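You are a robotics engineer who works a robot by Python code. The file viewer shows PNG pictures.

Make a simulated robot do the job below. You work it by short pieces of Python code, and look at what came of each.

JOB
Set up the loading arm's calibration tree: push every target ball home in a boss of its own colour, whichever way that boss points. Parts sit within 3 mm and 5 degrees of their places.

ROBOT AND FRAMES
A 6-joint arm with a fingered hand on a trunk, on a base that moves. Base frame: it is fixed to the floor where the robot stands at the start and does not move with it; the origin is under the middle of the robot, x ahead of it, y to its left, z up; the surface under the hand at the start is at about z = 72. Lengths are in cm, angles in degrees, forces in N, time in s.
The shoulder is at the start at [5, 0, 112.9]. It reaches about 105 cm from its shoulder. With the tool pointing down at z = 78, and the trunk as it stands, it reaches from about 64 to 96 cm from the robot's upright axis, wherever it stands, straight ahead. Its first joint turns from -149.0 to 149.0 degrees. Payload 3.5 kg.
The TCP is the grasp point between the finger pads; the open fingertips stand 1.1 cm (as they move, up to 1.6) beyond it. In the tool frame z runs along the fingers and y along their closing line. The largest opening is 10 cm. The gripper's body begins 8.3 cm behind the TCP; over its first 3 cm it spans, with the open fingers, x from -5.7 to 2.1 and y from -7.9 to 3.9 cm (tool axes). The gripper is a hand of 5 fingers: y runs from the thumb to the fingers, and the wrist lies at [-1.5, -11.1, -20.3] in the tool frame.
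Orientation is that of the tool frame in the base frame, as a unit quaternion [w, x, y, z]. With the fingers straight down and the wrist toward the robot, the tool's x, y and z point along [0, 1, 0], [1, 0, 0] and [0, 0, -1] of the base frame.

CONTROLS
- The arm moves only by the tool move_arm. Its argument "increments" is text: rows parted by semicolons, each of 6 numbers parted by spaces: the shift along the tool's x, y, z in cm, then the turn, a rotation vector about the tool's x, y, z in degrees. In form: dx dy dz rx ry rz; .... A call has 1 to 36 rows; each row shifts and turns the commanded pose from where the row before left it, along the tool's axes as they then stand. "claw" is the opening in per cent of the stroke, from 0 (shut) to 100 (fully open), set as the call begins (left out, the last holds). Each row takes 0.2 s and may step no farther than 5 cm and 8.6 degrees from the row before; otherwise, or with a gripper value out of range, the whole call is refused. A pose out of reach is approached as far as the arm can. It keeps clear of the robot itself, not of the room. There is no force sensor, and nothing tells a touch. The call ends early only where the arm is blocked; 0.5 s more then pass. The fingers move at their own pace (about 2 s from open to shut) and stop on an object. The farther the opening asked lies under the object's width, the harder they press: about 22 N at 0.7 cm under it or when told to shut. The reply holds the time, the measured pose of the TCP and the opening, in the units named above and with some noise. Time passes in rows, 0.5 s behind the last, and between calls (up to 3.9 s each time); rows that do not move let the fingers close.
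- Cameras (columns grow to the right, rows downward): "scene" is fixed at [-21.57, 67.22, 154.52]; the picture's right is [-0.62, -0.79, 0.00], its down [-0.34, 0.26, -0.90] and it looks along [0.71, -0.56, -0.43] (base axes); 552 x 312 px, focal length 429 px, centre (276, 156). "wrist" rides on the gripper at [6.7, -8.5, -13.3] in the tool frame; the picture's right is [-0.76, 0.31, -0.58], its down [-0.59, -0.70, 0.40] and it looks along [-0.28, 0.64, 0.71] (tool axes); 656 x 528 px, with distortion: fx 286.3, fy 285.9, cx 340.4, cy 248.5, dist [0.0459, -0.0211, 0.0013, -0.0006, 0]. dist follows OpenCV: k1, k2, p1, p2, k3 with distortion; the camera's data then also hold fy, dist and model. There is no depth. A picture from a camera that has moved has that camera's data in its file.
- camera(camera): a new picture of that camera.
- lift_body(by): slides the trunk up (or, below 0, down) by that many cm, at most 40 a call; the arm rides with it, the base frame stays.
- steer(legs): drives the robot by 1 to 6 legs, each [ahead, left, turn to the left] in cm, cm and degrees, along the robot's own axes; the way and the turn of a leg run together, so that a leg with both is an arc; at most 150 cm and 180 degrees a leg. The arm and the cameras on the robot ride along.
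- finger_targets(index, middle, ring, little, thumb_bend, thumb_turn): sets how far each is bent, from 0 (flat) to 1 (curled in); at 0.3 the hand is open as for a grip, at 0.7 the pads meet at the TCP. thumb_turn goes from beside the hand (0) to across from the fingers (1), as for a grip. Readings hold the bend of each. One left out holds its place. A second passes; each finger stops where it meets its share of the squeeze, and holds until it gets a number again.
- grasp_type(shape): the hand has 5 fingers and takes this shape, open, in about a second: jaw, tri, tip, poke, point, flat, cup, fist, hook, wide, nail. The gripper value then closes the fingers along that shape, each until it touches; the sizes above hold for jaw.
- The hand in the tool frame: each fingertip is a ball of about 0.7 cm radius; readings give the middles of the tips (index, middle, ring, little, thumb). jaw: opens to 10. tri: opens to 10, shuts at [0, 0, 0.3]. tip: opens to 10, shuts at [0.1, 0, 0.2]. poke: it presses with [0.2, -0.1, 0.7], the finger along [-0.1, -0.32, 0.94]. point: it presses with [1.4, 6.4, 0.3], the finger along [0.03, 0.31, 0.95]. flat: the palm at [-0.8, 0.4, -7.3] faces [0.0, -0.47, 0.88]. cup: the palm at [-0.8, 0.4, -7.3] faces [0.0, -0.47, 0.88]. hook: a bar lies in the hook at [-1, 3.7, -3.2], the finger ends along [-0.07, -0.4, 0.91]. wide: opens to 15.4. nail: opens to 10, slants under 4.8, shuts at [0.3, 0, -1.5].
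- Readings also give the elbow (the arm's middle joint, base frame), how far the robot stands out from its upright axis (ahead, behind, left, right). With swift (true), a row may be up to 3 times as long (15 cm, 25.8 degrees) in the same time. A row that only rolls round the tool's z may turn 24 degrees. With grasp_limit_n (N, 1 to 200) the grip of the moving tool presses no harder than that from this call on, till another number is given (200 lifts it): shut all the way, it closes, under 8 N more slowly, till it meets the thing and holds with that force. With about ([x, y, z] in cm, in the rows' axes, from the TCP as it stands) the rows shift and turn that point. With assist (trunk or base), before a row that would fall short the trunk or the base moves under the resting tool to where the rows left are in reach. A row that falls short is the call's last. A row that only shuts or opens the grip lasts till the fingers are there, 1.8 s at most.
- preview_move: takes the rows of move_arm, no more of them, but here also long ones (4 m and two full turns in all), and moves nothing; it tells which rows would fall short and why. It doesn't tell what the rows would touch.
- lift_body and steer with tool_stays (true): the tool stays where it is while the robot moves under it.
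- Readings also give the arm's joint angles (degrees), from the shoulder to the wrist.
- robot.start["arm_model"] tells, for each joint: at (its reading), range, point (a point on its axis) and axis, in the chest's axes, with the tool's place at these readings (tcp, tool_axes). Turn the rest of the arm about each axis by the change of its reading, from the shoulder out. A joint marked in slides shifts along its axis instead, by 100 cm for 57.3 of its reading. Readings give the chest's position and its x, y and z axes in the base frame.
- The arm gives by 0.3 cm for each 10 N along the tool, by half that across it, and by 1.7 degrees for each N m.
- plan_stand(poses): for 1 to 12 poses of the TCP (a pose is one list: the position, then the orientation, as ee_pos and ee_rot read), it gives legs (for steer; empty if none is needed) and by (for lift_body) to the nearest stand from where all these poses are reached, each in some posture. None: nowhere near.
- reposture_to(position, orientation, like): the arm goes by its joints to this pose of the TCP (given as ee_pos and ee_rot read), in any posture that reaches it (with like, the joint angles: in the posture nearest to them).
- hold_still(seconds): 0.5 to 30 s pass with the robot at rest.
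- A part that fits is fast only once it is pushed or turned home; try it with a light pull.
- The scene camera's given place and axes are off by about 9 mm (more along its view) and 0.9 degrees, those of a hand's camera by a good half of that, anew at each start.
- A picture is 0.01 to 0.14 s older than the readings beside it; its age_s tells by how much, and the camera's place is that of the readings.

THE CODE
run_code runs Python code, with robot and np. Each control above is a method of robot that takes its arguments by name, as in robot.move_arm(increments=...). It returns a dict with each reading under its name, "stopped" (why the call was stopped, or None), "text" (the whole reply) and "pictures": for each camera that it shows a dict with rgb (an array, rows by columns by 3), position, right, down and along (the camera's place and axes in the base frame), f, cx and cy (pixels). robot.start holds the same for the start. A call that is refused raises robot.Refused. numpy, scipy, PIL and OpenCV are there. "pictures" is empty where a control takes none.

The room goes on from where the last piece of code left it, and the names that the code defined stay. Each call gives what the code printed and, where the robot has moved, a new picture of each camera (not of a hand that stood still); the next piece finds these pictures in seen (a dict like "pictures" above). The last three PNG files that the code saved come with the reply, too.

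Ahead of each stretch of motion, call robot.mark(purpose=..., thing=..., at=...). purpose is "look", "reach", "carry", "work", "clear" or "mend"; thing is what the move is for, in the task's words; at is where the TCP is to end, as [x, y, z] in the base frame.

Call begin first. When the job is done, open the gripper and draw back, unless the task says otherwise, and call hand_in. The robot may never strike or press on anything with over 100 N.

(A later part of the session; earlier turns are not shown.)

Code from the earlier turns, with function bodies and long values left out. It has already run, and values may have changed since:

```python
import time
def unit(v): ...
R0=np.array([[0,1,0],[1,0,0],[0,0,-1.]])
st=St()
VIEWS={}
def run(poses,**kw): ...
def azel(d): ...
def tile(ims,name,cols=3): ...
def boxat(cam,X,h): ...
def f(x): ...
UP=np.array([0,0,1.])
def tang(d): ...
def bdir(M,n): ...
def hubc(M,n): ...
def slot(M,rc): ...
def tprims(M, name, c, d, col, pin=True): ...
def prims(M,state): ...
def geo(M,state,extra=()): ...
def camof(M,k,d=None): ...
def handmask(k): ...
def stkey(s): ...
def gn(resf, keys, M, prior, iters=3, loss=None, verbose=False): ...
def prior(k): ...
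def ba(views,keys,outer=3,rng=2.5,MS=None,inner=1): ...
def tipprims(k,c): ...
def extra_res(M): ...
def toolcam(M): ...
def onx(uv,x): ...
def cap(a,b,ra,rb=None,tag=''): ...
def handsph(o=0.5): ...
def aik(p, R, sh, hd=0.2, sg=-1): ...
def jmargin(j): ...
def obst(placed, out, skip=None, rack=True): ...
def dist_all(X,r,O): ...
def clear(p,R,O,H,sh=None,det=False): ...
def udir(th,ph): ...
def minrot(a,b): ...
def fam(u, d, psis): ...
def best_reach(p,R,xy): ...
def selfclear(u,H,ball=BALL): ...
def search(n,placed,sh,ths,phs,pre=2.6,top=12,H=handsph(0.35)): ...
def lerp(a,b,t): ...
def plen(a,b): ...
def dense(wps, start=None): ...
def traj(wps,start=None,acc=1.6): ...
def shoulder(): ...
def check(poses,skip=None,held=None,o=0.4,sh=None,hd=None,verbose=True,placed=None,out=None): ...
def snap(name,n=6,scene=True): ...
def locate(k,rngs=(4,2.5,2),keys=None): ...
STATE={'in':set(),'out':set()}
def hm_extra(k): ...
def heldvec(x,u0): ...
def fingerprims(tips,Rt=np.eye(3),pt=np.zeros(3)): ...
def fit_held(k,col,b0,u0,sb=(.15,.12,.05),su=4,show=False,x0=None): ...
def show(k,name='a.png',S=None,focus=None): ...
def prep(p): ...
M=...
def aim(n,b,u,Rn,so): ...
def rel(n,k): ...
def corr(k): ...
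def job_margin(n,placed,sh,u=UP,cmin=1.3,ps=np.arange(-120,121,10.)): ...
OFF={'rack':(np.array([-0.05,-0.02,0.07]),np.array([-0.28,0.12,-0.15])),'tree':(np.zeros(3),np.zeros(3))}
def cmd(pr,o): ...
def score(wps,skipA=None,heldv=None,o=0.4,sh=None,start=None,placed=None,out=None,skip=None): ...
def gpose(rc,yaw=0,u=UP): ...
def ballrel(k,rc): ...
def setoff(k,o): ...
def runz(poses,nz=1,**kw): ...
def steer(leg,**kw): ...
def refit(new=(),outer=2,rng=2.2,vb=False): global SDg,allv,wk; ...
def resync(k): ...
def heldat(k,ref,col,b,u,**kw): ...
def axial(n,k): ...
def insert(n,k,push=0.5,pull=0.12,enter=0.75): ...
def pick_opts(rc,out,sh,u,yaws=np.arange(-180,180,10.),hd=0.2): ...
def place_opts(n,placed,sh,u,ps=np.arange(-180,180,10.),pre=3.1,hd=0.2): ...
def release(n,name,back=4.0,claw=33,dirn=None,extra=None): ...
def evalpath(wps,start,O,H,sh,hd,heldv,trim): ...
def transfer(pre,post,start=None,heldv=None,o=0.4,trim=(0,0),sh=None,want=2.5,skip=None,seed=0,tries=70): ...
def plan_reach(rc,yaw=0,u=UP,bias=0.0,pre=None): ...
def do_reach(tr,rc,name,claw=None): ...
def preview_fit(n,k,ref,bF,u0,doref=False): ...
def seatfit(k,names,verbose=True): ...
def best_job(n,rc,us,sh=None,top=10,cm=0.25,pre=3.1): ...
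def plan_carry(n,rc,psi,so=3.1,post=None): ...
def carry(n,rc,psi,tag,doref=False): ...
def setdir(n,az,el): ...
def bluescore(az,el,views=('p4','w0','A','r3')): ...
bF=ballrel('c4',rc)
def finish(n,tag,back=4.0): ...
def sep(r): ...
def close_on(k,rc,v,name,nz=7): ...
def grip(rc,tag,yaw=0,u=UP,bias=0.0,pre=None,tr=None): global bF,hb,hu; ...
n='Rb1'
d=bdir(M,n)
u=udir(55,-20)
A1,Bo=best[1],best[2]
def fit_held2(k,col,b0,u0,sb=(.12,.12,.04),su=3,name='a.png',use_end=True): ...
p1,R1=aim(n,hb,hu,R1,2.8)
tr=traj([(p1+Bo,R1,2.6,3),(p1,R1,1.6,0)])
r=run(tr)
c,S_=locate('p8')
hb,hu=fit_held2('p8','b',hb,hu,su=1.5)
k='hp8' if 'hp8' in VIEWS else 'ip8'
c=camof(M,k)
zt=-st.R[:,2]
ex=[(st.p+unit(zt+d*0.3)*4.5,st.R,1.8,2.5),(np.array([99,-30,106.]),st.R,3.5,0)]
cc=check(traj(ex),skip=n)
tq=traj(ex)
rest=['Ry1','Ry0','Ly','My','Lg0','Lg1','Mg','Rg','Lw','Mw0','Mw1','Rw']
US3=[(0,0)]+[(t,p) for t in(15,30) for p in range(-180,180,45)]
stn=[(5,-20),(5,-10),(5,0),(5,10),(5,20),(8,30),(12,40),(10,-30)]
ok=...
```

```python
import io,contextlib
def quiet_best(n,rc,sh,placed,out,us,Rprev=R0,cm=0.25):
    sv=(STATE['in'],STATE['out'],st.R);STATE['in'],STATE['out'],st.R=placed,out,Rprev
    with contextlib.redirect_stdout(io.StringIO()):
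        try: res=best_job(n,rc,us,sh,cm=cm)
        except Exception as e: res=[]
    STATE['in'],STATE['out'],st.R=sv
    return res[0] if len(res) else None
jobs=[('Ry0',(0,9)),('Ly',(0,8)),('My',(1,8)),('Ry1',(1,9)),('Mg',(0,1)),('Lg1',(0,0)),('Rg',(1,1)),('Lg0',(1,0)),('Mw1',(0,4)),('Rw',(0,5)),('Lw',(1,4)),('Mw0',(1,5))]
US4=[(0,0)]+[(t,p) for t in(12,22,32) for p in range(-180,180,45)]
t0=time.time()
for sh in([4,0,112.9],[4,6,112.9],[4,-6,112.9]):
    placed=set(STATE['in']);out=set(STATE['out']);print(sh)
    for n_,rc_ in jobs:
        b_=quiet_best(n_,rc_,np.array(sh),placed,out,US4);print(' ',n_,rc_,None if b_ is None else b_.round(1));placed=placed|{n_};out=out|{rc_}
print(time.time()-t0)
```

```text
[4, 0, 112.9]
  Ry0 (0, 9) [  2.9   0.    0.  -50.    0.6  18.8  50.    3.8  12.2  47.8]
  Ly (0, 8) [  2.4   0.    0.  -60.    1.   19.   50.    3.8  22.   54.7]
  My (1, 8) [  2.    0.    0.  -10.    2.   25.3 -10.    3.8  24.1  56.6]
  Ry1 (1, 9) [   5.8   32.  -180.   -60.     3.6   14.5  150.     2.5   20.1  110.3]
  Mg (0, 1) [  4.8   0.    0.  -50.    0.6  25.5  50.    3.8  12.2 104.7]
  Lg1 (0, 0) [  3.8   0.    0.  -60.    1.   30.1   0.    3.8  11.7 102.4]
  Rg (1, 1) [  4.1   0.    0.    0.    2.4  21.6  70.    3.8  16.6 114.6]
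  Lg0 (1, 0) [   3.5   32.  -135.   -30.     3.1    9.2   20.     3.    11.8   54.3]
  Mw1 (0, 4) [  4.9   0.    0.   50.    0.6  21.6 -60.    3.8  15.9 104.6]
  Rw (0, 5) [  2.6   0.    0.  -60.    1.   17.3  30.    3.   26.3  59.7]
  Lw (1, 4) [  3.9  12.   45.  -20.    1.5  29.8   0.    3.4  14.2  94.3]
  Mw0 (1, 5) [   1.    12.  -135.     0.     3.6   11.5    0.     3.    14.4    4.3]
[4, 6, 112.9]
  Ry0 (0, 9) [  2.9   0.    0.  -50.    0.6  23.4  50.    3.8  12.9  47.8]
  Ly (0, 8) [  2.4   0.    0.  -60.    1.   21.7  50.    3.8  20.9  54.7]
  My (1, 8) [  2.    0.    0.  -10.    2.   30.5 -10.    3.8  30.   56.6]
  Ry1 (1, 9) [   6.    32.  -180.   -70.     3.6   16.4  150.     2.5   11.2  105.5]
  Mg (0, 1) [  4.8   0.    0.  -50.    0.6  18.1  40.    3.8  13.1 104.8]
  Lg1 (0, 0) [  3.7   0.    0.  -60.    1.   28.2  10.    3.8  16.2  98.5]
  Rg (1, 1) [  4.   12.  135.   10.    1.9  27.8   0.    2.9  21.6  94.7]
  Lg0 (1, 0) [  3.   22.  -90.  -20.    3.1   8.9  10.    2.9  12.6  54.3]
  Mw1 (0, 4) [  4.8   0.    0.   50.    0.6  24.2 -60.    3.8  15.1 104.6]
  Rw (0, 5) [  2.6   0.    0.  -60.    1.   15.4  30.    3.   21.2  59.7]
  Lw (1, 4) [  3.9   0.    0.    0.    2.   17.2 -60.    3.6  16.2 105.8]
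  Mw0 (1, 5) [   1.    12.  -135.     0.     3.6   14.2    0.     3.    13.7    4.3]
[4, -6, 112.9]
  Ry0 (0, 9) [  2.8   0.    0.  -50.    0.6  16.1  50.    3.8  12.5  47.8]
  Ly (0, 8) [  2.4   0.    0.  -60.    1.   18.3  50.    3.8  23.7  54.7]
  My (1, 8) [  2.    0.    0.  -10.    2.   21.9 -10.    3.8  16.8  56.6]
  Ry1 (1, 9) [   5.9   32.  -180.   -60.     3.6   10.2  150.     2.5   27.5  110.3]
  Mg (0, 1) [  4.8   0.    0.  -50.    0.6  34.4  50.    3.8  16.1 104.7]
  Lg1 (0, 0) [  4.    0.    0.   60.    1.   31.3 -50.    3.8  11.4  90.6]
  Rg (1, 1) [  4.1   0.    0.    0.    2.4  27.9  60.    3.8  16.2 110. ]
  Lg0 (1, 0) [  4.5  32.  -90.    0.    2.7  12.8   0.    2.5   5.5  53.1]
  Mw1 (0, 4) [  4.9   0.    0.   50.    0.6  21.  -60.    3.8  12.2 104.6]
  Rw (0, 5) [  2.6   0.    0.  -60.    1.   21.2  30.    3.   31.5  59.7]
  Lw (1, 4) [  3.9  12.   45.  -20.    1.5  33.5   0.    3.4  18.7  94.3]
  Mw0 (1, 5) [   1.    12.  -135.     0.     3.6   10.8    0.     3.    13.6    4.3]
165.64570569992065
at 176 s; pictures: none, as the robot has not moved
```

```python
mv=np.array([-21.8,0,0])
print([round(float(check([(st.p+mv*t,st.R)],sh=shoulder()+mv*t,verbose=False)[0]),1) for t in np.linspace(0,1,10)])
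robot.mark(purpose='reach',thing='yellow target ball',at=slot(M,(0,9)).tolist())
r=steer([-21.8,0,0])
snap('m9');c,S_=locate('m9',(8,5,3,2));resync('m9');OFF['rack']=(np.array([0,-.05,0.0]),np.zeros(3))
for rc_ in[(0,9),(0,8)]:
    y,c_,m_,_=pick_opts(rc_,STATE['out'],shoulder(),UP,np.arange(-70,71,10.));print(np.c_[y,c_,m_].T.round(1))
shC=np.array([4,3,112.9]);ps,c2,m2,Ri,j=place_opts('Ly',STATE['in'],shC,UP,np.arange(-60,61,10.));print(np.c_[ps,c2,m2].T.round(1))
```

```text
[8.7, 7.2, 6.0, 5.0, 4.9, 5.4, 6.1, 7.4, 9.0, 11.0]
t 177.6 pos [77.22, -29.84, 105.98] err [-0.02  -0.134 -0.02 ] rot err [-0.07  0.01  0.05] gap 3.42 j [1.8, 98.6, 0.0, 17.0, 30.7, -100.7, 21.0] chest [-0.81, -41.15, 112.83] STOP: None
base [ -1.11 -41.16   0.3 ]
{'m9': (1122, 0.2), 'x': (11, 0.35)}
v [ 0.079 -0.001  0.05  -0.021 -0.017  0.06 ] sd [0.007 0.011 0.006 0.013 0.009 0.015] true-cmd [-0.027 -0.041 -0.011] [-0.097 -0.012 -0.102]
[[-70.  -60.  -50.  -40.  -30.  -20.  -10.    0.   10.   20.   30.   40.   50.   60.   70. ]
 [ -0.2   0.3   0.6   0.3   0.1  -0.    0.1   0.3   0.1  -0.    0.1   0.3   0.5   0.2   0.2]
 [ 24.6  30.8  37.2  33.3  28.8  25.   22.3  20.6  20.2  21.   23.   26.1  30.1  34.9  39.9]]
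[[-70.  -60.  -50.  -40.  -30.  -20.  -10.    0.   10.   20.   30.   40.   50.   60.   70. ]
 [  0.2   0.2   0.5   0.3   0.1  -0.    0.1   0.3   0.1  -0.    0.1   0.3   0.6   0.5  -0. ]
 [ 22.4  28.5  34.8  39.5  34.6  30.6  27.4  25.4  24.5  24.8  26.4  29.1  32.7  37.2  40.1]]
[[-60.  -50.  -40.  -30.  -20.  -10.    0.   10.   20.   30.   40.   50.   60. ]
 [  3.6   3.8   3.8   3.8   3.7   3.8   3.8   3.8   3.8   3.8   3.8   3.8   3.8]
 [ 36.1  40.8  35.4  28.3  20.9  13.5   6.6   1.6   1.6   6.8  13.8  21.4  28.9]]
at 178 s; pictures: scene, wrist
```

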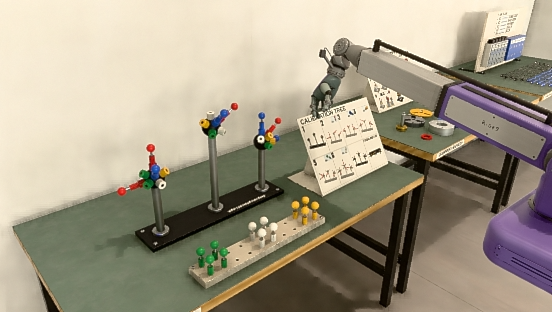

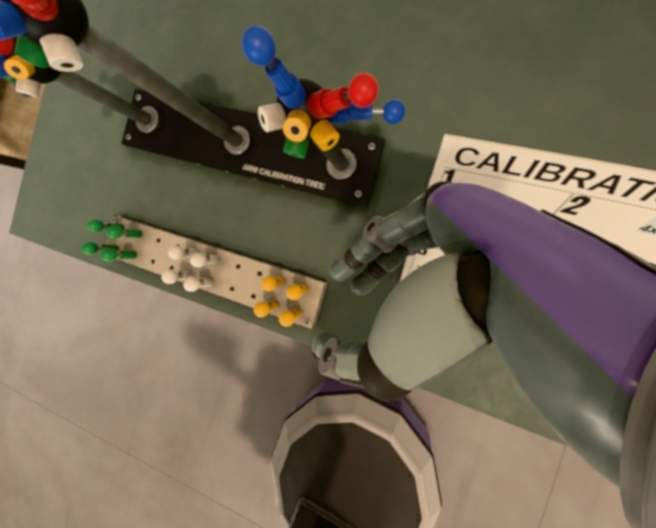

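```python
rc=(0,9);n='Ly';d=bdir(M,n)
grip(rc,'9',0,UP,0.15)
STATE['out'].add(rc);p0=st.p.copy();R1=fam(hu,-d,np.array([-30.]))[0];mv=np.array([0,44,0.]);pm=np.array([72,-24,101.])
tr=transfer([(p0+[0,0,2.2],st.R,1.2,0),(p0+[0.3,0,11],st.R,3.5,(3,8))],[(pm,R1,4.4,0)],heldv=(hb,hu),o=0.1,trim=(9,-10));cc=check(tr,held=(hb,hu),o=0.1)
cs_=np.array([check([(pm+mv*t,R1)],held=(hb,hu),o=0.1,sh=shoulder()+mv*t,verbose=False) for t in np.linspace(0,1,15)]);print(cs_.min(0))
assert cc[0]>0.6 and cc[2]>1 and cs_[:,:2].min()>3
robot.mark(purpose='carry',thing='yellow target ball',at=aim(n,hb,hu,R1,0)[0].tolist())
r=run(tr);assert r['stopped'] is None and 2.5<sep(r)<3.5
r=steer([0.2,44,0]);print(r['fingertips'])
snap('m9b');VIEWS['m9b']['extra']=VIEWS['c9']['extra'];c,S_=locate('m9b',(8,5,3,2));hb,hu=fit_held('m9b','y',hb,hu,sb=(.15,.15,.04));resync('m9b');OFF['tree']=(np.zeros(3),np.zeros(3));show('m9b',S=S_)
```

```text
transfer clear/jm/dj/len (4.9, 10.4, 1.9, 41.3) via None
rows 12 clear [ 0.39 10.97  3.95] @ [11  0 11] held 9.0 @ 0 jm 13.4 @ 0 dj [4. 4. 0. 2. 8. 8. 4.] end [-22.  76.   0.   4. -16. -42.  27.]
t 180.5 pos [65.07, -18.04, 79.54] err [-0.043  0.008  0.013] rot err [-0.08 -0.08  0.  ] gap 3.43 j [-22.4, 76.5, 0.0, 4.4, -16.3, -41.9, 27.0] chest [-0.86, -41.14, 112.92] STOP: None
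{'g9': (889, 0.24), 'x': (11, 0.35)}
v [ 0.03  -0.081 -0.034  0.07   0.119 -0.111] sd [0.003 0.003 0.005 0.014 0.015 0.011] true-cmd [-0.126  0.031  0.047] [ 0.035 -0.005  0.107]
ball in tool [-0.071  0.289  0.317] tips [[0.96, 2.28, 0.35], [-0.98, 2.37, 0.41], [-0.14, -2.62, 0.31]]
corr [ 0.276 -0.07  -0.047]
t 182.3 pos [65.29, -18.12, 79.44] err [-0.098 -0.002 -0.039] rot err [-0.08 -0.08  0.  ] gap 1.87 j [-22.3, 76.5, 0.0, 4.5, -16.1, -41.9, 26.8] chest [-0.86, -41.13, 112.92] STOP: None
{'c9': (854, 0.26), 'x': (11, 0.35)}
v [ 0.094 -0.024 -0.118  0.066  0.122 -0.114] sd [0.003 0.003 0.005 0.014 0.015 0.011] true-cmd [-0.13   0.09   0.078] [ 0.039 -0.009  0.11 ]
ball in tool [-0.039  0.019  0.301] tips [[0.91, 1.5, 0.25], [-0.88, 1.51, 0.38], [0.01, -1.65, 0.28]]
held ball [-0.037  0.071  0.291] u [-0.007  0.003  1.   ] tilt 0.4 sd [0.016 0.023 0.027 0.24  0.258] n [56 25 21] res [-0.1, 0.07, 0.14] mad 0.27
transfer clear/jm/dj/len (4.8, 4.7, 4.3, 38.1) via None
rows 14 clear [ 0.79 16.61  4.86] @ [0 0 0] held 1.88 @ 0 jm 4.7 @ 9 dj [ 3.  3.  0.  1. 23.  7. 23.] end [ -1.  80.   0.   2. 103. -38. -90.]
[ 9.69   6.413 12.542]
t 185.7 pos [71.79, -24.05, 100.96] err [-0.21 -0.05 -0.04] rot err [-0.33  0.08  0.12] gap 1.67 j [-1.0, 80.0, 0.0, 2.3, 103.2, -38.2, -90.8] chest [-0.85, -41.18, 112.92] STOP: None
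t 188.6 pos [71.84, 19.74, 101.01] err [-0.49  0.19  0.01] rot err [-0.33  0.08  0.12] gap 1.76 j [-1.1, 80.0, 0.0, 2.3, 103.2, -38.2, -90.7] chest [-0.87, 2.69, 112.85] STOP: None
base [-0.75  2.38  0.3 ]
[[0.79, 1.49, 0.29], [-0.99, 1.33, 0.42], [-2.28, -1.82, -5.47], [-3.2, -1.72, -6.3], [-0.08, -1.71, 0.39]]
{'m9b': (268, 0.11), 'x': (11, 0.35)}
v [-0.091  0.092  0.149  0.106  0.148  0.099] sd [0.015 0.019 0.022 0.034 0.047 0.055] true-cmd [-0.301  0.232 -0.03 ] [ 0.385  0.014 -0.009]
held ball [-0.076  0.005  0.284] u [-0.014  0.01   1.   ] tilt 0.6 sd [0.018 0.024 0.032 0.213 0.196] n [63 22 20] res [0.0, -0.05, -0.01] mad 0.21
at 189 s; pictures: scene, wrist, a.png
```

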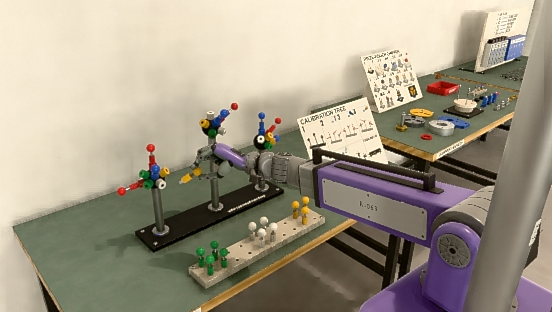

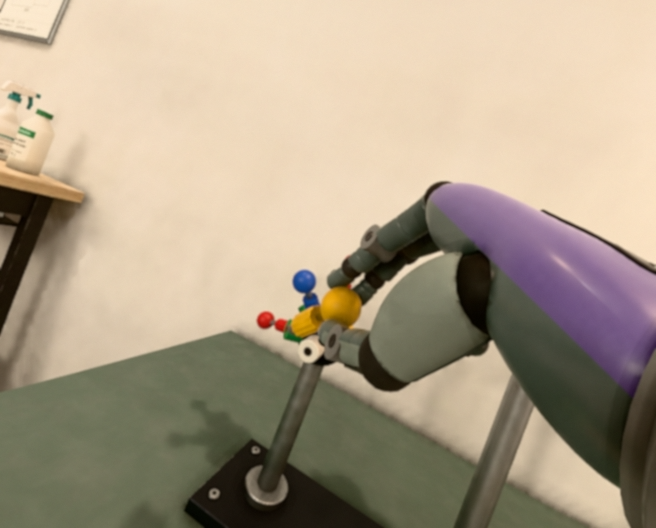

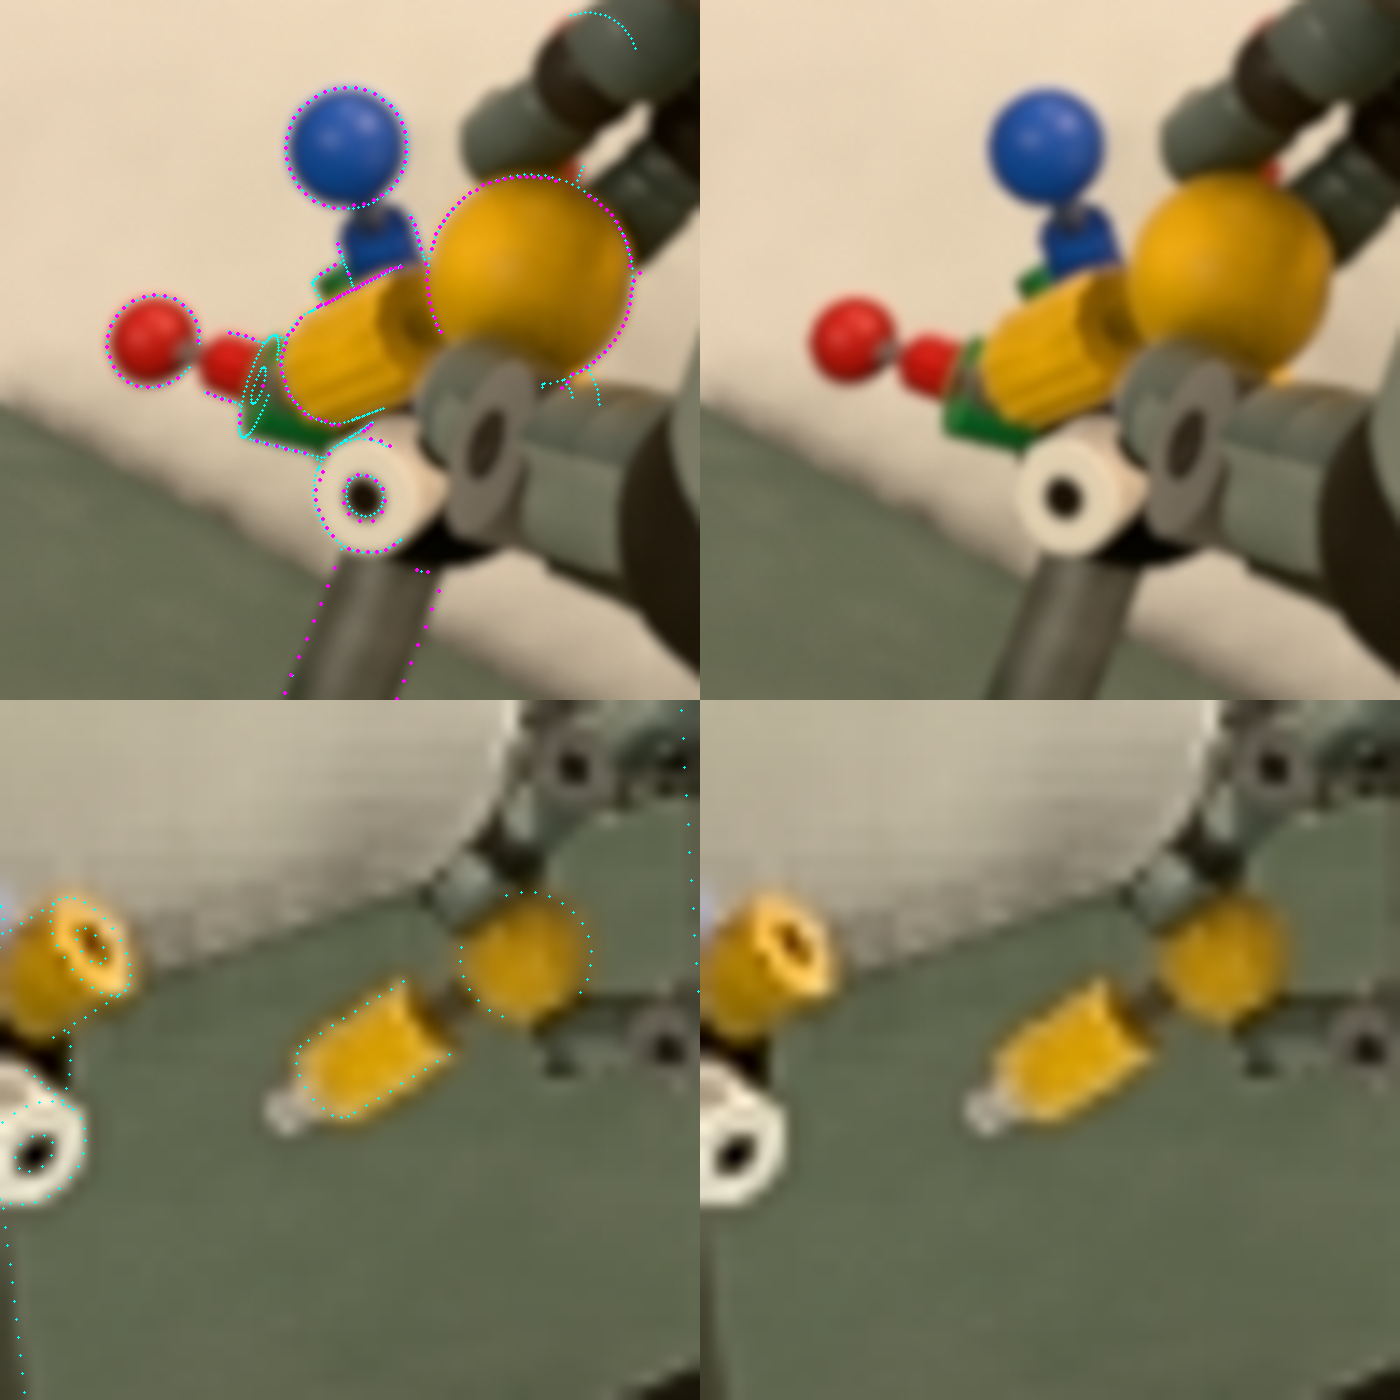

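```python
p1,R1=aim(n,hb,hu,R1,3.1)
tr=transfer([],[(p1+d*3,R1,4.0,(6,2.5)),(p1,R1,2.2,0)],heldv=(hb,hu),o=0,trim=(0,3));cc=check(tr,held=(hb,hu),o=0);assert cc[0]>2 and cc[2]>2
r=run(tr);print(r['fingertips'])
preview_fit(n,'p9','m9b',bF,UP)
```

```text
transfer clear/jm/dj/len (5.2, 12.7, 0.6, 13.2) via None
rows 5 clear [ 4.   35.93 22.47] @ [3 4 4] held 0.77 @ 4 jm 16.0 @ 0 dj [1. 1. 0. 2. 2. 1. 2.] end [  1.  82.   0.   8.  99. -41. -87.]
t 189.9 pos [82.22, 17.37, 100.6] err [-0.042 -0.103 -0.077] rot err [-0.32 -0.   -0.07] gap 1.62 j [1.4, 81.4, 0.0, 8.2, 99.9, -40.6, -87.2] chest [-0.83, 2.65, 112.85] STOP: None
[[0.79, 1.37, 0.29], [-1.03, 1.41, 0.26], [-2.28, -1.82, -5.47], [-3.2, -1.72, -6.3], [-0.14, -1.81, 0.35]]
{'p9': (457, 0.19), 'x': (11, 0.35)}
v [ 0.03   0.085  0.049  0.133 -0.03   0.272] sd [0.007 0.006 0.009 0.028 0.034 0.033] true-cmd [ 0.017 -0.032 -0.032] [ 0.198 -0.023 -0.198]
held ball [-0.067 -0.019  0.279] u [-0.029  0.012  1.   ] tilt 0.8 sd [0.018 0.024 0.032 0.247 0.208] n [59 27 19] res [-0.05, -0.25, -0.0] mad 0.24
{'p9': (457, 0.19), 'x': (11, 0.35)}
v [ 0.03   0.085  0.049  0.133 -0.03   0.272] sd [0.007 0.006 0.009 0.028 0.034 0.033] true-cmd [ 0.017 -0.032 -0.032] [ 0.198 -0.023 -0.198]
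tip axial/lateral(tool) (np.float64(1.63), array([-0.13, -0.  , -0.  ]))  ball (np.float64(8.13), array([-0.03, -0.04, -0.  ])) angle 0.9
at 190 s; pictures: scene, wrist, a.png
```

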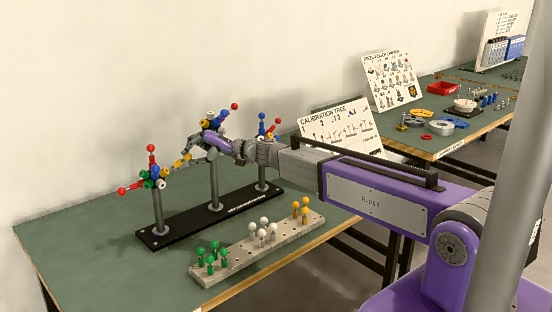

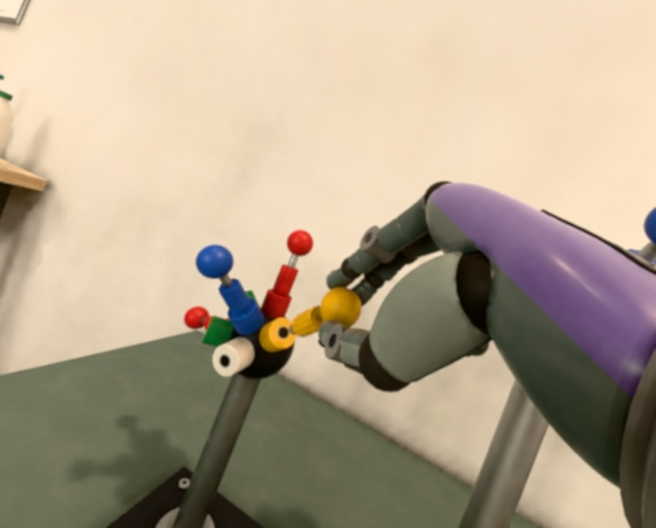

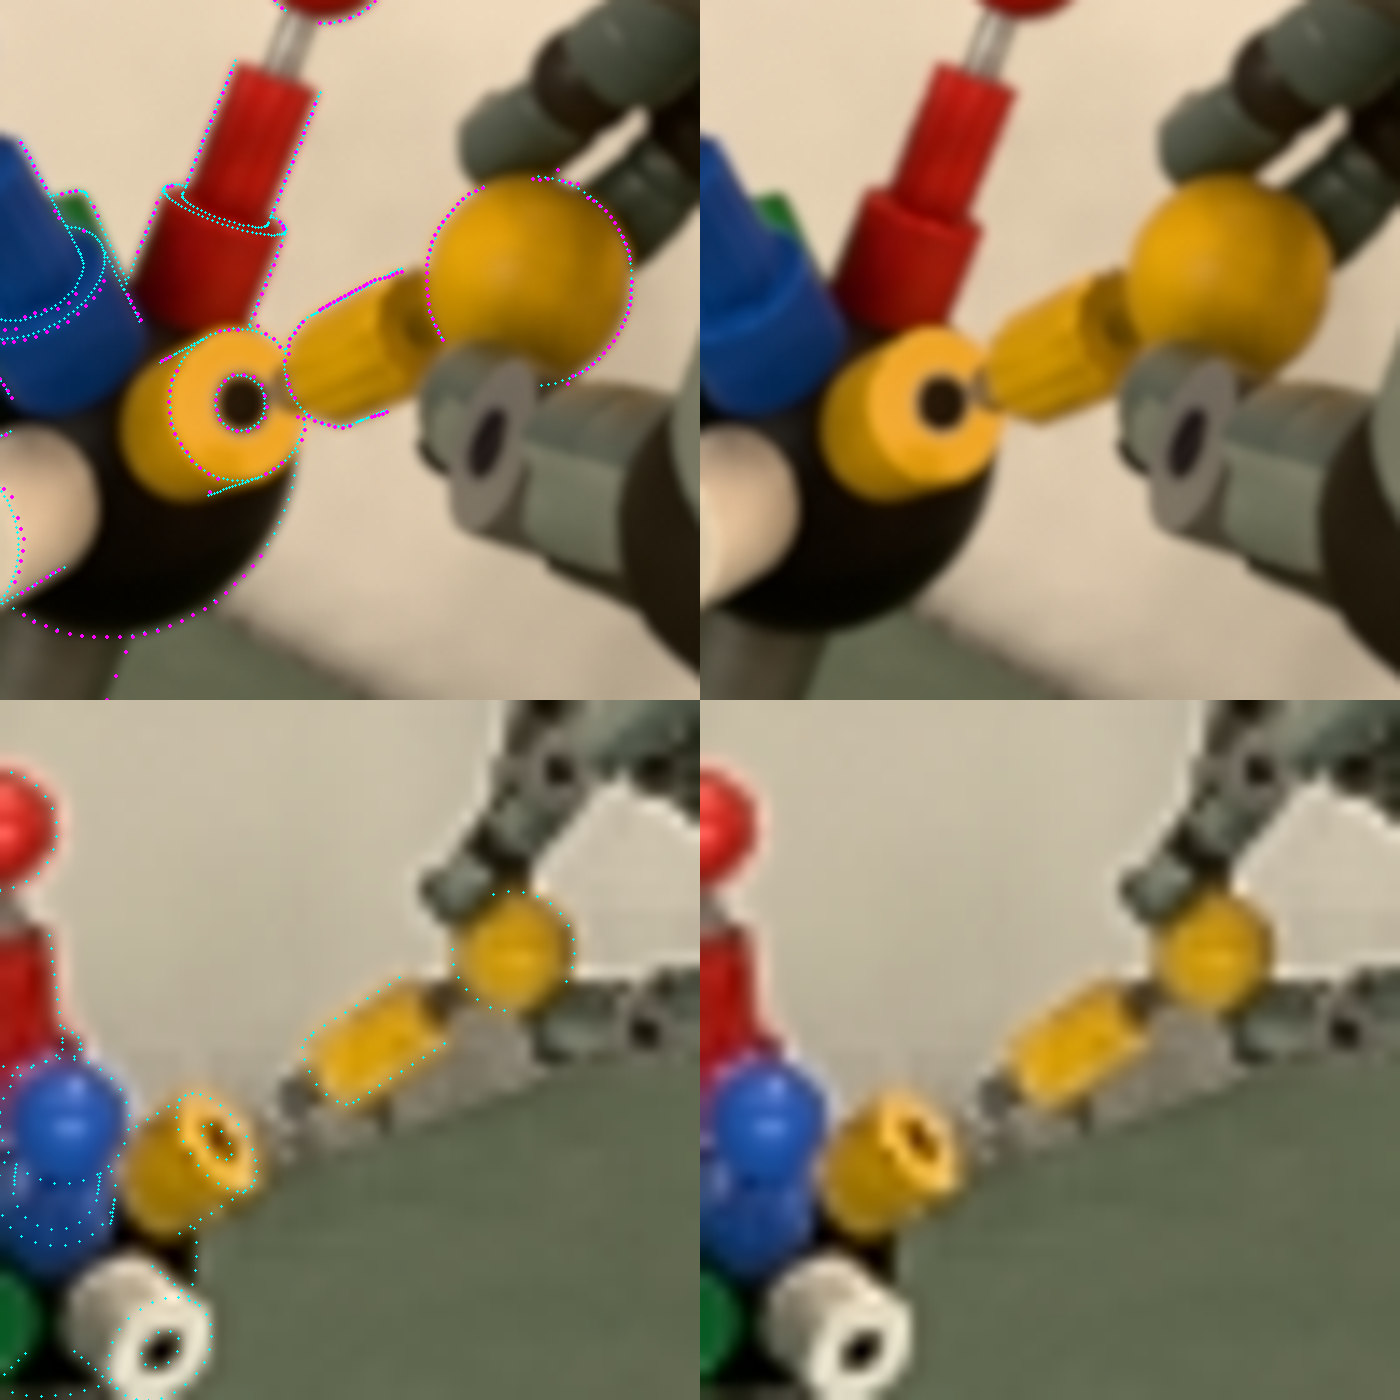

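```python
finish(n,'9');setoff('r9','rack');OFF['rack']=(OFF['rack'][0]*.5+[-.05,0,0.03],np.zeros(3))
res=best_job('My',(0,8),[(0,0),(12,-90),(12,-45),(12,0)],top=4)
US5=[(t,p) for t in(25,35,45) for p in range(-180,180,30)]
for rc_,o_,pl in(((1,8),{(0,8)},{'My'}),((1,9),{(0,8),(1,8)},{'My','Ry0'})):
    sv=(STATE['in'],STATE['out'],st.R);STATE['in'],STATE['out'],st.R=sv[0]|pl,sv[1]|o_,R0
    res=best_job('Ry1',rc_,US5,top=6);STATE['in'],STATE['out'],st.R=sv
```

```text
t 191.2 pos [83.42, 18.79, 99.32] err [-0.099 -0.161 -0.035] rot err [-0.35 -0.18 -0.08] gap 1.71 j [0.2, 80.5, 0.0, 9.1, 100.9, -40.2, -88.0] chest [-0.83, 2.65, 112.85] STOP: None
{'ip9': (463, 0.21), 'x': (11, 0.35)}
v [0.017 0.129 0.088 0.197 0.039 0.285] sd [0.005 0.006 0.009 0.031 0.033 0.033] true-cmd [ 0.015 -0.066  0.017] [ 0.113 -0.011 -0.269]
held ball [-0.057 -0.031  0.241] u [-0.037  0.029  0.999] tilt 1.1 sd [0.027 0.034 0.05  0.289 0.237] n [60 24 14] res [0.0, -0.14, 0.15] mad 0.19
tip axial/lateral(tool) (np.float64(-0.62), array([-0.07,  0.12, -0.  ]))  ball (np.float64(5.87), array([-0.  ,  0.02, -0.  ])) angle 1.1
give 0.09 standoff 0.83 lat 0.02
t 193.0 pos [83.98, 19.33, 98.92] err [ 0.118 -0.02  -0.059] rot err [-0.24 -0.05  0.11] gap 1.62 j [-0.2, 80.2, 0.0, 9.4, 101.4, -39.8, -88.6] chest [-0.62, 2.62, 112.82] STOP: None
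{'hp9': (469, 0.22), 'x': (11, 0.35)}
v [-0.028 -0.035  0.064  0.105 -0.144  0.21 ] sd [0.004 0.005 0.008 0.028 0.03  0.032] true-cmd [ 0.146 -0.008 -0.13 ] [ 0.126  0.064 -0.376]
held ball [ 0.001 -0.064  0.224] u [-0.014  0.017  1.   ] tilt 0.9 sd [0.026 0.033 0.05  0.402 0.321] n [60 20  6] res [-0.04, -0.06, -2.3] mad 0.20
SEAT standoff 0.01 lat 0.04 tips [[0.9, 1.32, 0.24], [-0.8, 1.37, 0.29], [-2.28, -1.82, -5.47], [-3.2, -1.72, -6.3], [-0.14, -1.81, 0.35]]
OK
rows 3 clear [ 3.63 35.54 21.67] @ [0 2 0] held 9.0 @ 0 jm 30.6 @ 0 dj [1. 1. 0. 1. 1. 1. 1.] end [  2.  82.   0.   8.  98. -42. -85.]
t 195.0 pos [81.73, 16.86, 101.28] err [-0.092  0.034 -0.038] rot err [-0.34 -0.23  0.01] gap 3.57 j [2.2, 82.1, 0.0, 8.0, 98.4, -41.9, -85.2] chest [-0.66, 2.64, 112.82] STOP: None
[[0.84, 2.38, 0.27], [-0.84, 2.29, 0.33], [-2.44, -1.71, -4.12], [-3.3, -1.5, -4.87], [-0.01, -2.57, 0.3]]
{'r9': (503, 0.2), 'x': (11, 0.35)}
v [-0.035  0.091 -0.038  0.157  0.027  0.207] sd [0.005 0.005 0.008 0.022 0.025 0.03 ] true-cmd [-0.035  0.003  0.044] [ 0.099 -0.04  -0.333]
seat Ly axial 0.00 lateral 0.04 sd 0.09 n 73
seat Ly axial 0.03 lateral 0.01 sd 0.12 n 22
cost th ph yaw c1 m1 psi c2 m2 ang
[[  2.7   0.    0.   60.    1.   28.6 -50.    3.8  17.   56.3]
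 [  2.8   0.    0.   60.    1.   28.6 -60.    3.8  12.2  54.7]
 [  2.8   0.    0.   60.    1.   28.6 -40.    3.8  21.1  59.3]
 [  2.8   0.    0.   70.    1.4  22.8 -60.    3.8  12.2  56.3]]
cost th ph yaw c1 m1 psi c2 m2 ang
[[  5.1  45.    0.   40.    1.5   9.1 -40.    2.5  29.7  91.8]
 [  5.2  45.    0.   50.    1.1  11.7 -40.    2.5  29.7  94.1]
 [  5.2  45.    0.   40.    1.5   9.1 -50.    2.8  25.8  90.4]
 [  5.2  45.    0.   50.    1.1  11.7 -50.    2.8  25.8  91.8]
 [  5.3  45.   30.   50.    1.5  20.4 -40.    2.5  18.8  90.7]
 [  5.3  45.   30.   40.    1.9  22.5 -40.    2.5  18.8  89.8]]
cost th ph yaw c1 m1 psi c2 m2 ang
[[  5.1  45.    0.   40.    3.4  14.3 -40.    2.5  29.7  91.8]
 [  5.2  45.    0.   50.    3.4  17.6 -40.    2.5  29.7  94.1]
 [  5.2  45.    0.   40.    3.4  14.3 -50.    2.8  25.8  90.4]
 [  5.2  45.    0.   50.    3.4  17.6 -50.    2.8  25.8  91.8]
 [  5.2  45.   30.   50.    2.8  24.6 -40.    2.5  18.8  90.7]
 [  5.2  45.   30.   40.    2.8  26.2 -40.    2.5  18.8  89.8]]
at 195 s; pictures: scene, wrist, a.png
```

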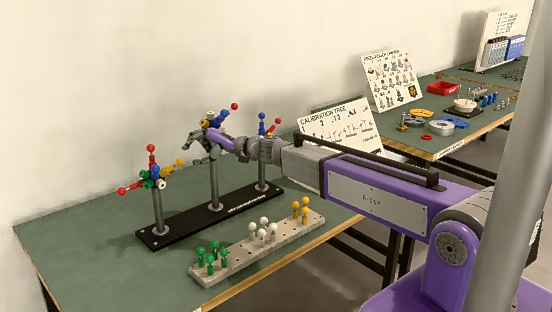

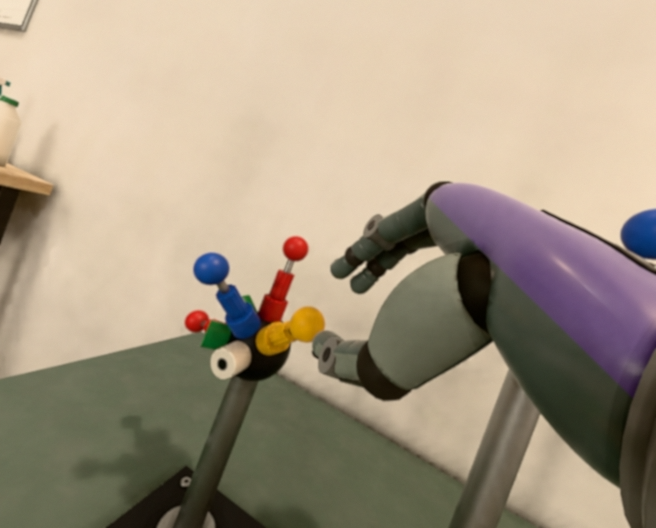

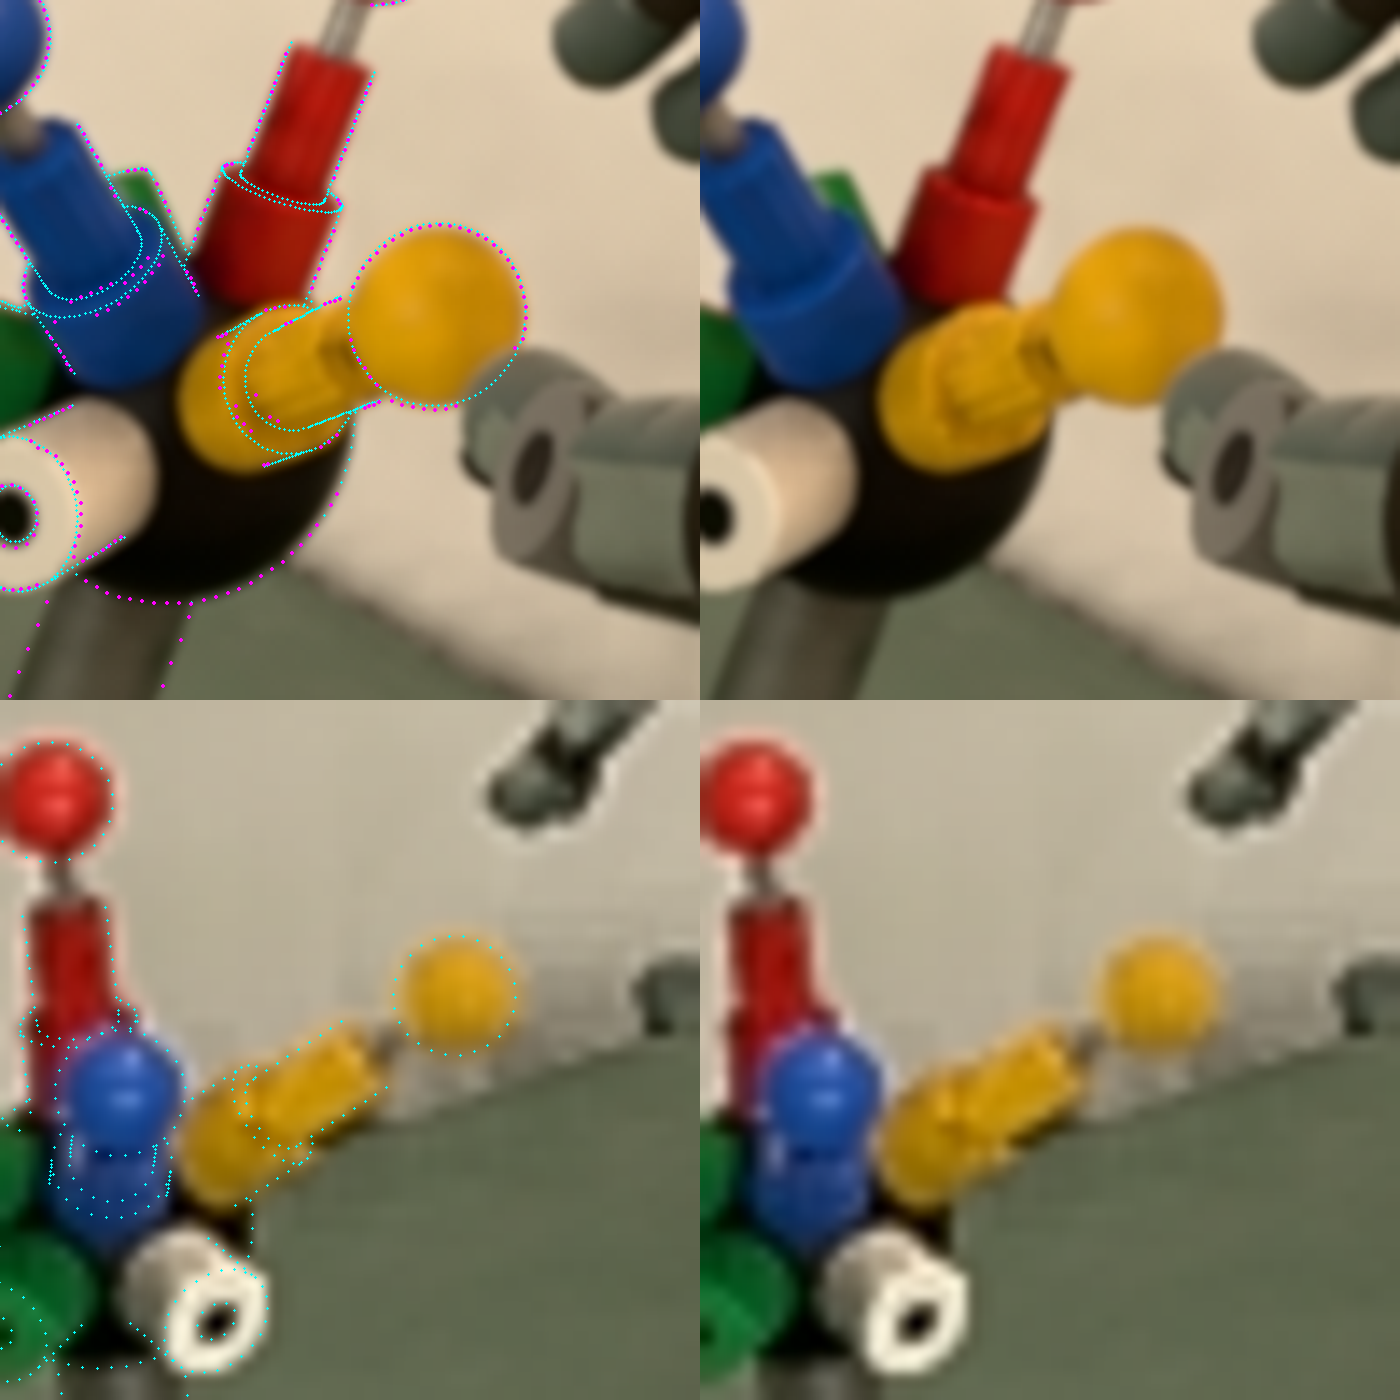

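```python
import inspect
print(STATE, st.p, OFF)
best_job('My',(0,8),[(0,0),(12,0),(12,90),(12,180),(12,-90)],top=8)
```

```text
{'in': {'Lb', 'Mb', 'Mr', 'Rr', 'Lr0', 'Rb1', 'Ly', 'Rb0', 'Lr1'}, 'out': {(0, 7), (1, 2), (0, 3), (0, 9), (0, 6), (0, 2), (1, 7), (1, 6), (1, 3)}} [ 81.822  16.826 101.318] {'rack': (array([-0.067,  0.001,  0.052]), array([0., 0., 0.])), 'tree': (array([-0.035,  0.003,  0.044]), array([ 0.099, -0.04 , -0.333]))}
cost th ph yaw c1 m1 psi c2 m2 ang
[[  2.7   0.    0.   60.    1.   28.6 -50.    3.8  17.   56.3]
 [  2.8   0.    0.   60.    1.   28.6 -60.    3.8  12.2  54.7]
 [  2.8   0.    0.   60.    1.   28.6 -40.    3.8  21.1  59.3]
 [  2.8   0.    0.   70.    1.4  22.8 -60.    3.8  12.2  56.3]
 [  2.8   0.    0.   70.    1.4  22.8 -50.    3.8  17.   59.3]
 [  2.8   0.    0.   60.    1.   28.6 -30.    3.8  24.4  63.7]
 [  2.9   0.    0.   70.    1.4  22.8 -40.    3.8  21.1  63.7]
 [  2.9   0.    0.   80.    1.8  17.2 -60.    3.8  12.2  59.3]]
at 195 s; pictures: none, as the robot has not moved
```

```python
rc=(0,8); n='My'
grip(rc,'10',60)
```

```text
transfer clear/jm/dj/len (3.6, 30.3, 1.9, 52.8) via None
rows 14 clear [ 0.93 19.1   3.9 ] @ [13 13 13] held 9.0 @ 0 jm 30.4 @ 9 dj [3. 2. 0. 0. 8. 6. 3.] end [ 25.  78.   0.   9.  38. -80. -97.]
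t 198.2 pos [64.86, -13.55, 79.46] err [-0.157 -0.039 -0.018] rot err [-0.14 -0.09 -0.05] gap 3.57 j [25.3, 78.3, 0.0, 9.5, 37.8, -80.2, -96.9] chest [-0.66, 2.57, 112.82] STOP: None
{'g10': (663, 0.16), 'x': (11, 0.35)}
v [-0.093 -0.089 -0.006 -0.034 -0.071  0.113] sd [0.005 0.006 0.008 0.017 0.019 0.011] true-cmd [-0.111 -0.16  -0.012] [ 0.087 -0.216 -0.067]
ball in tool [0.051 0.183 0.206] tips [[0.84, 2.38, 0.27], [-0.84, 2.29, 0.33], [-0.01, -2.57, 0.3]]
corr [0.043 0.161 0.064]
t 200.1 pos [64.98, -13.56, 79.6] err [-0.08  -0.21   0.058] rot err [-0.14 -0.09 -0.05] gap 1.98 j [25.2, 78.4, 0.0, 9.5, 37.8, -80.1, -96.7] chest [-0.67, 2.58, 112.82] STOP: None
{'c10': (629, 0.16), 'x': (11, 0.35)}
v [ 0.011  0.049  0.041 -0.018 -0.107  0.094] sd [0.006 0.006 0.007 0.016 0.019 0.011] true-cmd [-0.068 -0.16   0.017] [ 0.056 -0.242 -0.048]
ball in tool [0.059 0.002 0.298] tips [[0.86, 1.58, 0.45], [-0.87, 1.61, 0.25], [0.02, -1.56, 0.23]]
held ball [0.031 0.167 0.277] u [-0.006 -0.015  1.   ] tilt 0.9 sd [0.016 0.023 0.028 0.229 0.242] n [51 29 21] res [-0.21, -0.17, -0.02] mad 0.29
at 200 s; pictures: scene, wrist, a.png
```

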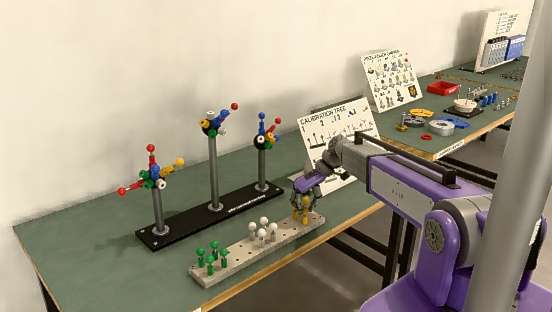

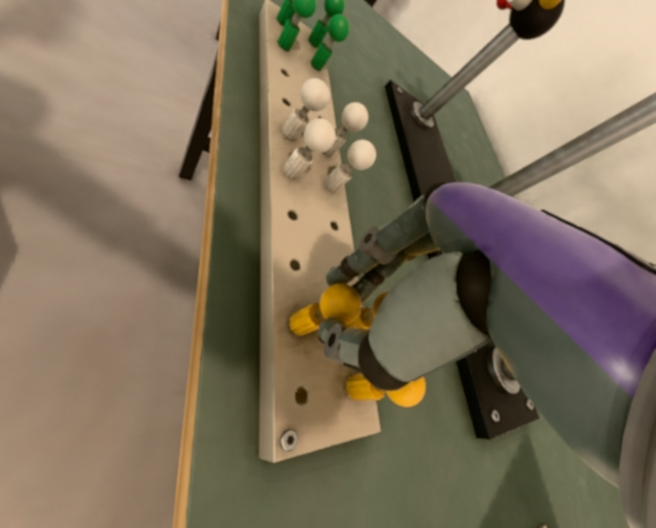

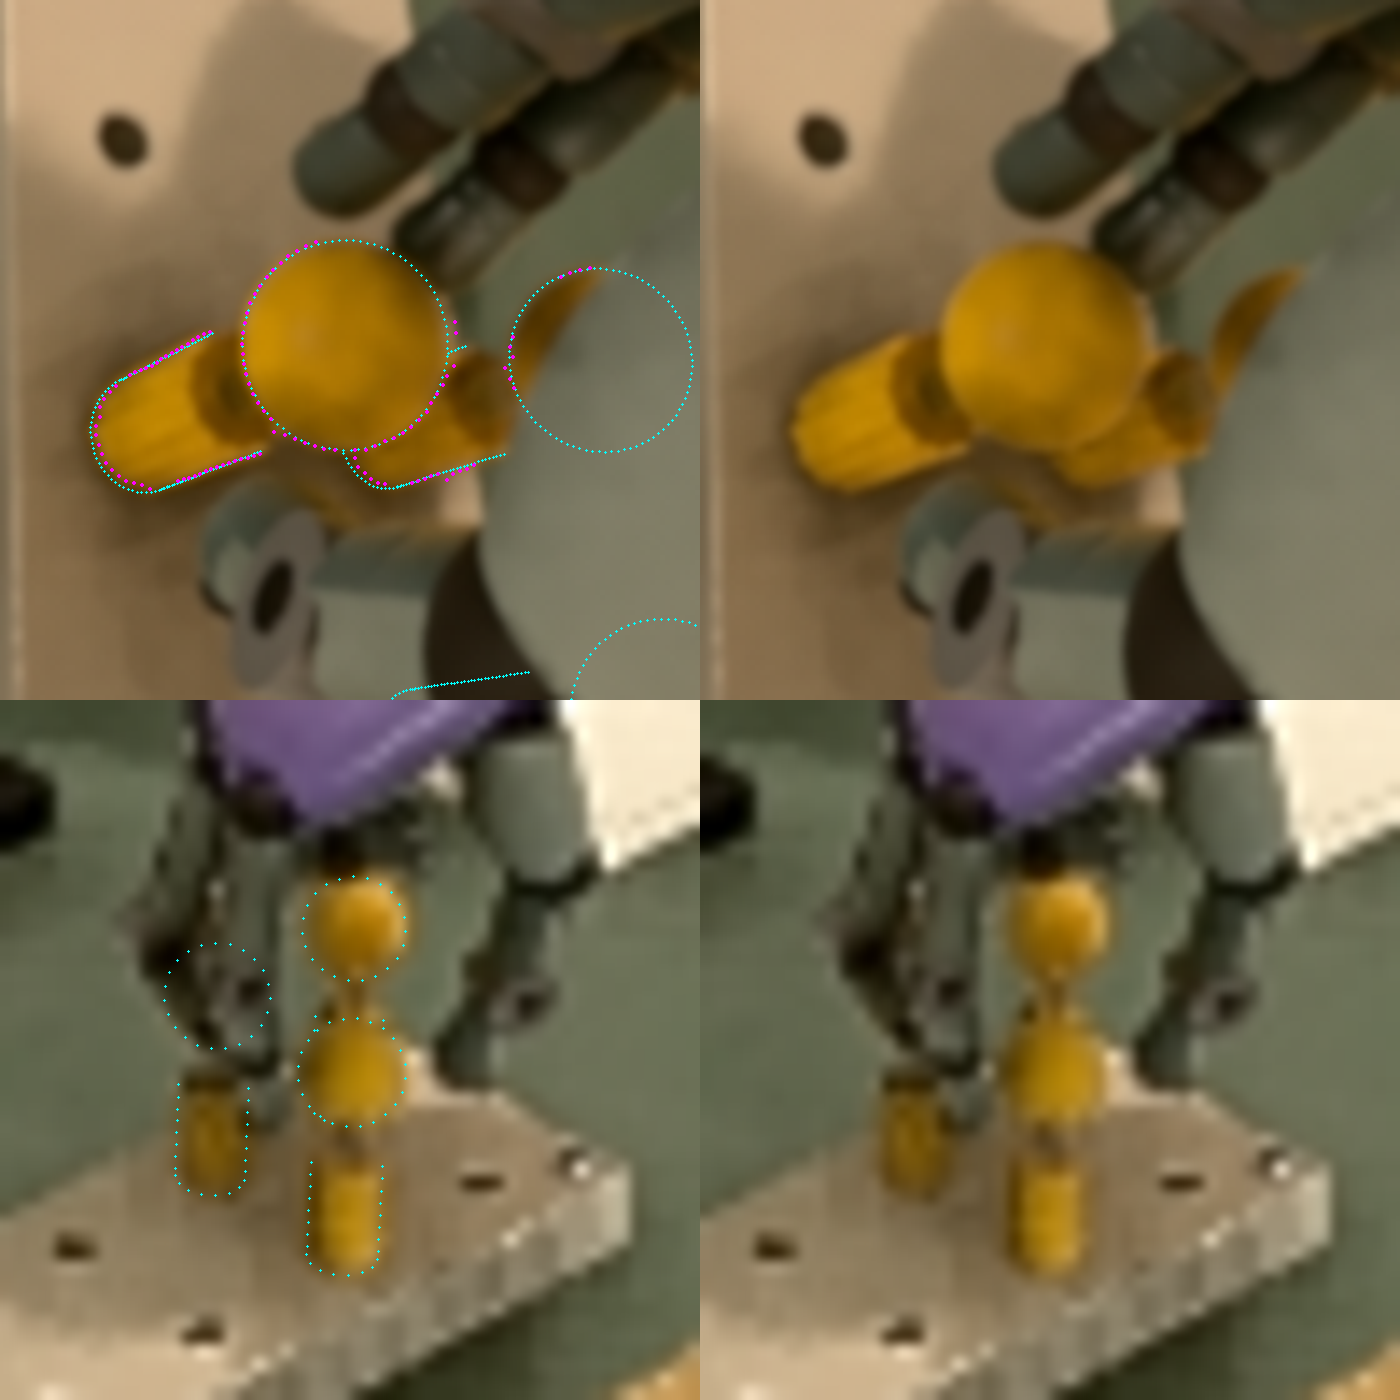

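```python
carry(n,rc,-45,'10')
```

```text
transfer clear/jm/dj/len (3.0, 19.7, 1.9, 65.6) via [  2.7  10.4   6.7  -3.  -22.9 -11.9   0.2]
rows 17 clear [ 1.1  19.57  4.94] @ [0 0 0] held 0.76 @ 16 jm 19.8 @ 15 dj [ 5.  3.  0.  2. 10.  7.  8.] end [-16. 102.   0.  15. -30. -66. -42.]
t 204.1 pos [87.15, 14.64, 111.76] err [-0.14  -0.038  0.065] rot err [0.06 0.21 0.07] gap 1.55 j [-16.3, 102.4, 0.0, 15.2, -29.8, -65.6, -42.3] chest [-0.71, 2.61, 112.83] STOP: None
[[0.88, 1.45, 0.41], [-0.88, 1.46, 0.29], [-2.34, -1.93, -5.44], [-3.16, -1.7, -6.31], [0.06, -1.63, 0.33]]
{'p10': (1281, 0.29), 'x': (11, 0.35)}
v [-0.063  0.03   0.056 -0.123  0.014 -0.092] sd [0.003 0.004 0.004 0.009 0.009 0.009] true-cmd [-0.064 -0.086  0.068] [ 0.197  0.117 -0.021]
held ball [0.073 0.098 0.294] u [-0.002 -0.004  1.   ] tilt 0.7 sd [0.018 0.025 0.033 0.236 0.226] n [59 29 21] res [-0.02, -0.23, 0.05] mad 0.24
{'p10': (1282, 0.29), 'x': (11, 0.35)}
v [-0.063  0.031  0.056 -0.122  0.014 -0.093] sd [0.003 0.004 0.004 0.009 0.009 0.009] true-cmd [-0.064 -0.085  0.067] [ 0.196  0.118 -0.022]
tip axial/lateral(tool) (np.float64(1.57), array([ 0.05, -0.05, -0.  ]))  ball (np.float64(8.07), array([ 0.01, -0.15, -0.  ])) angle 0.9
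at 204 s; pictures: scene, wrist, a.png
```

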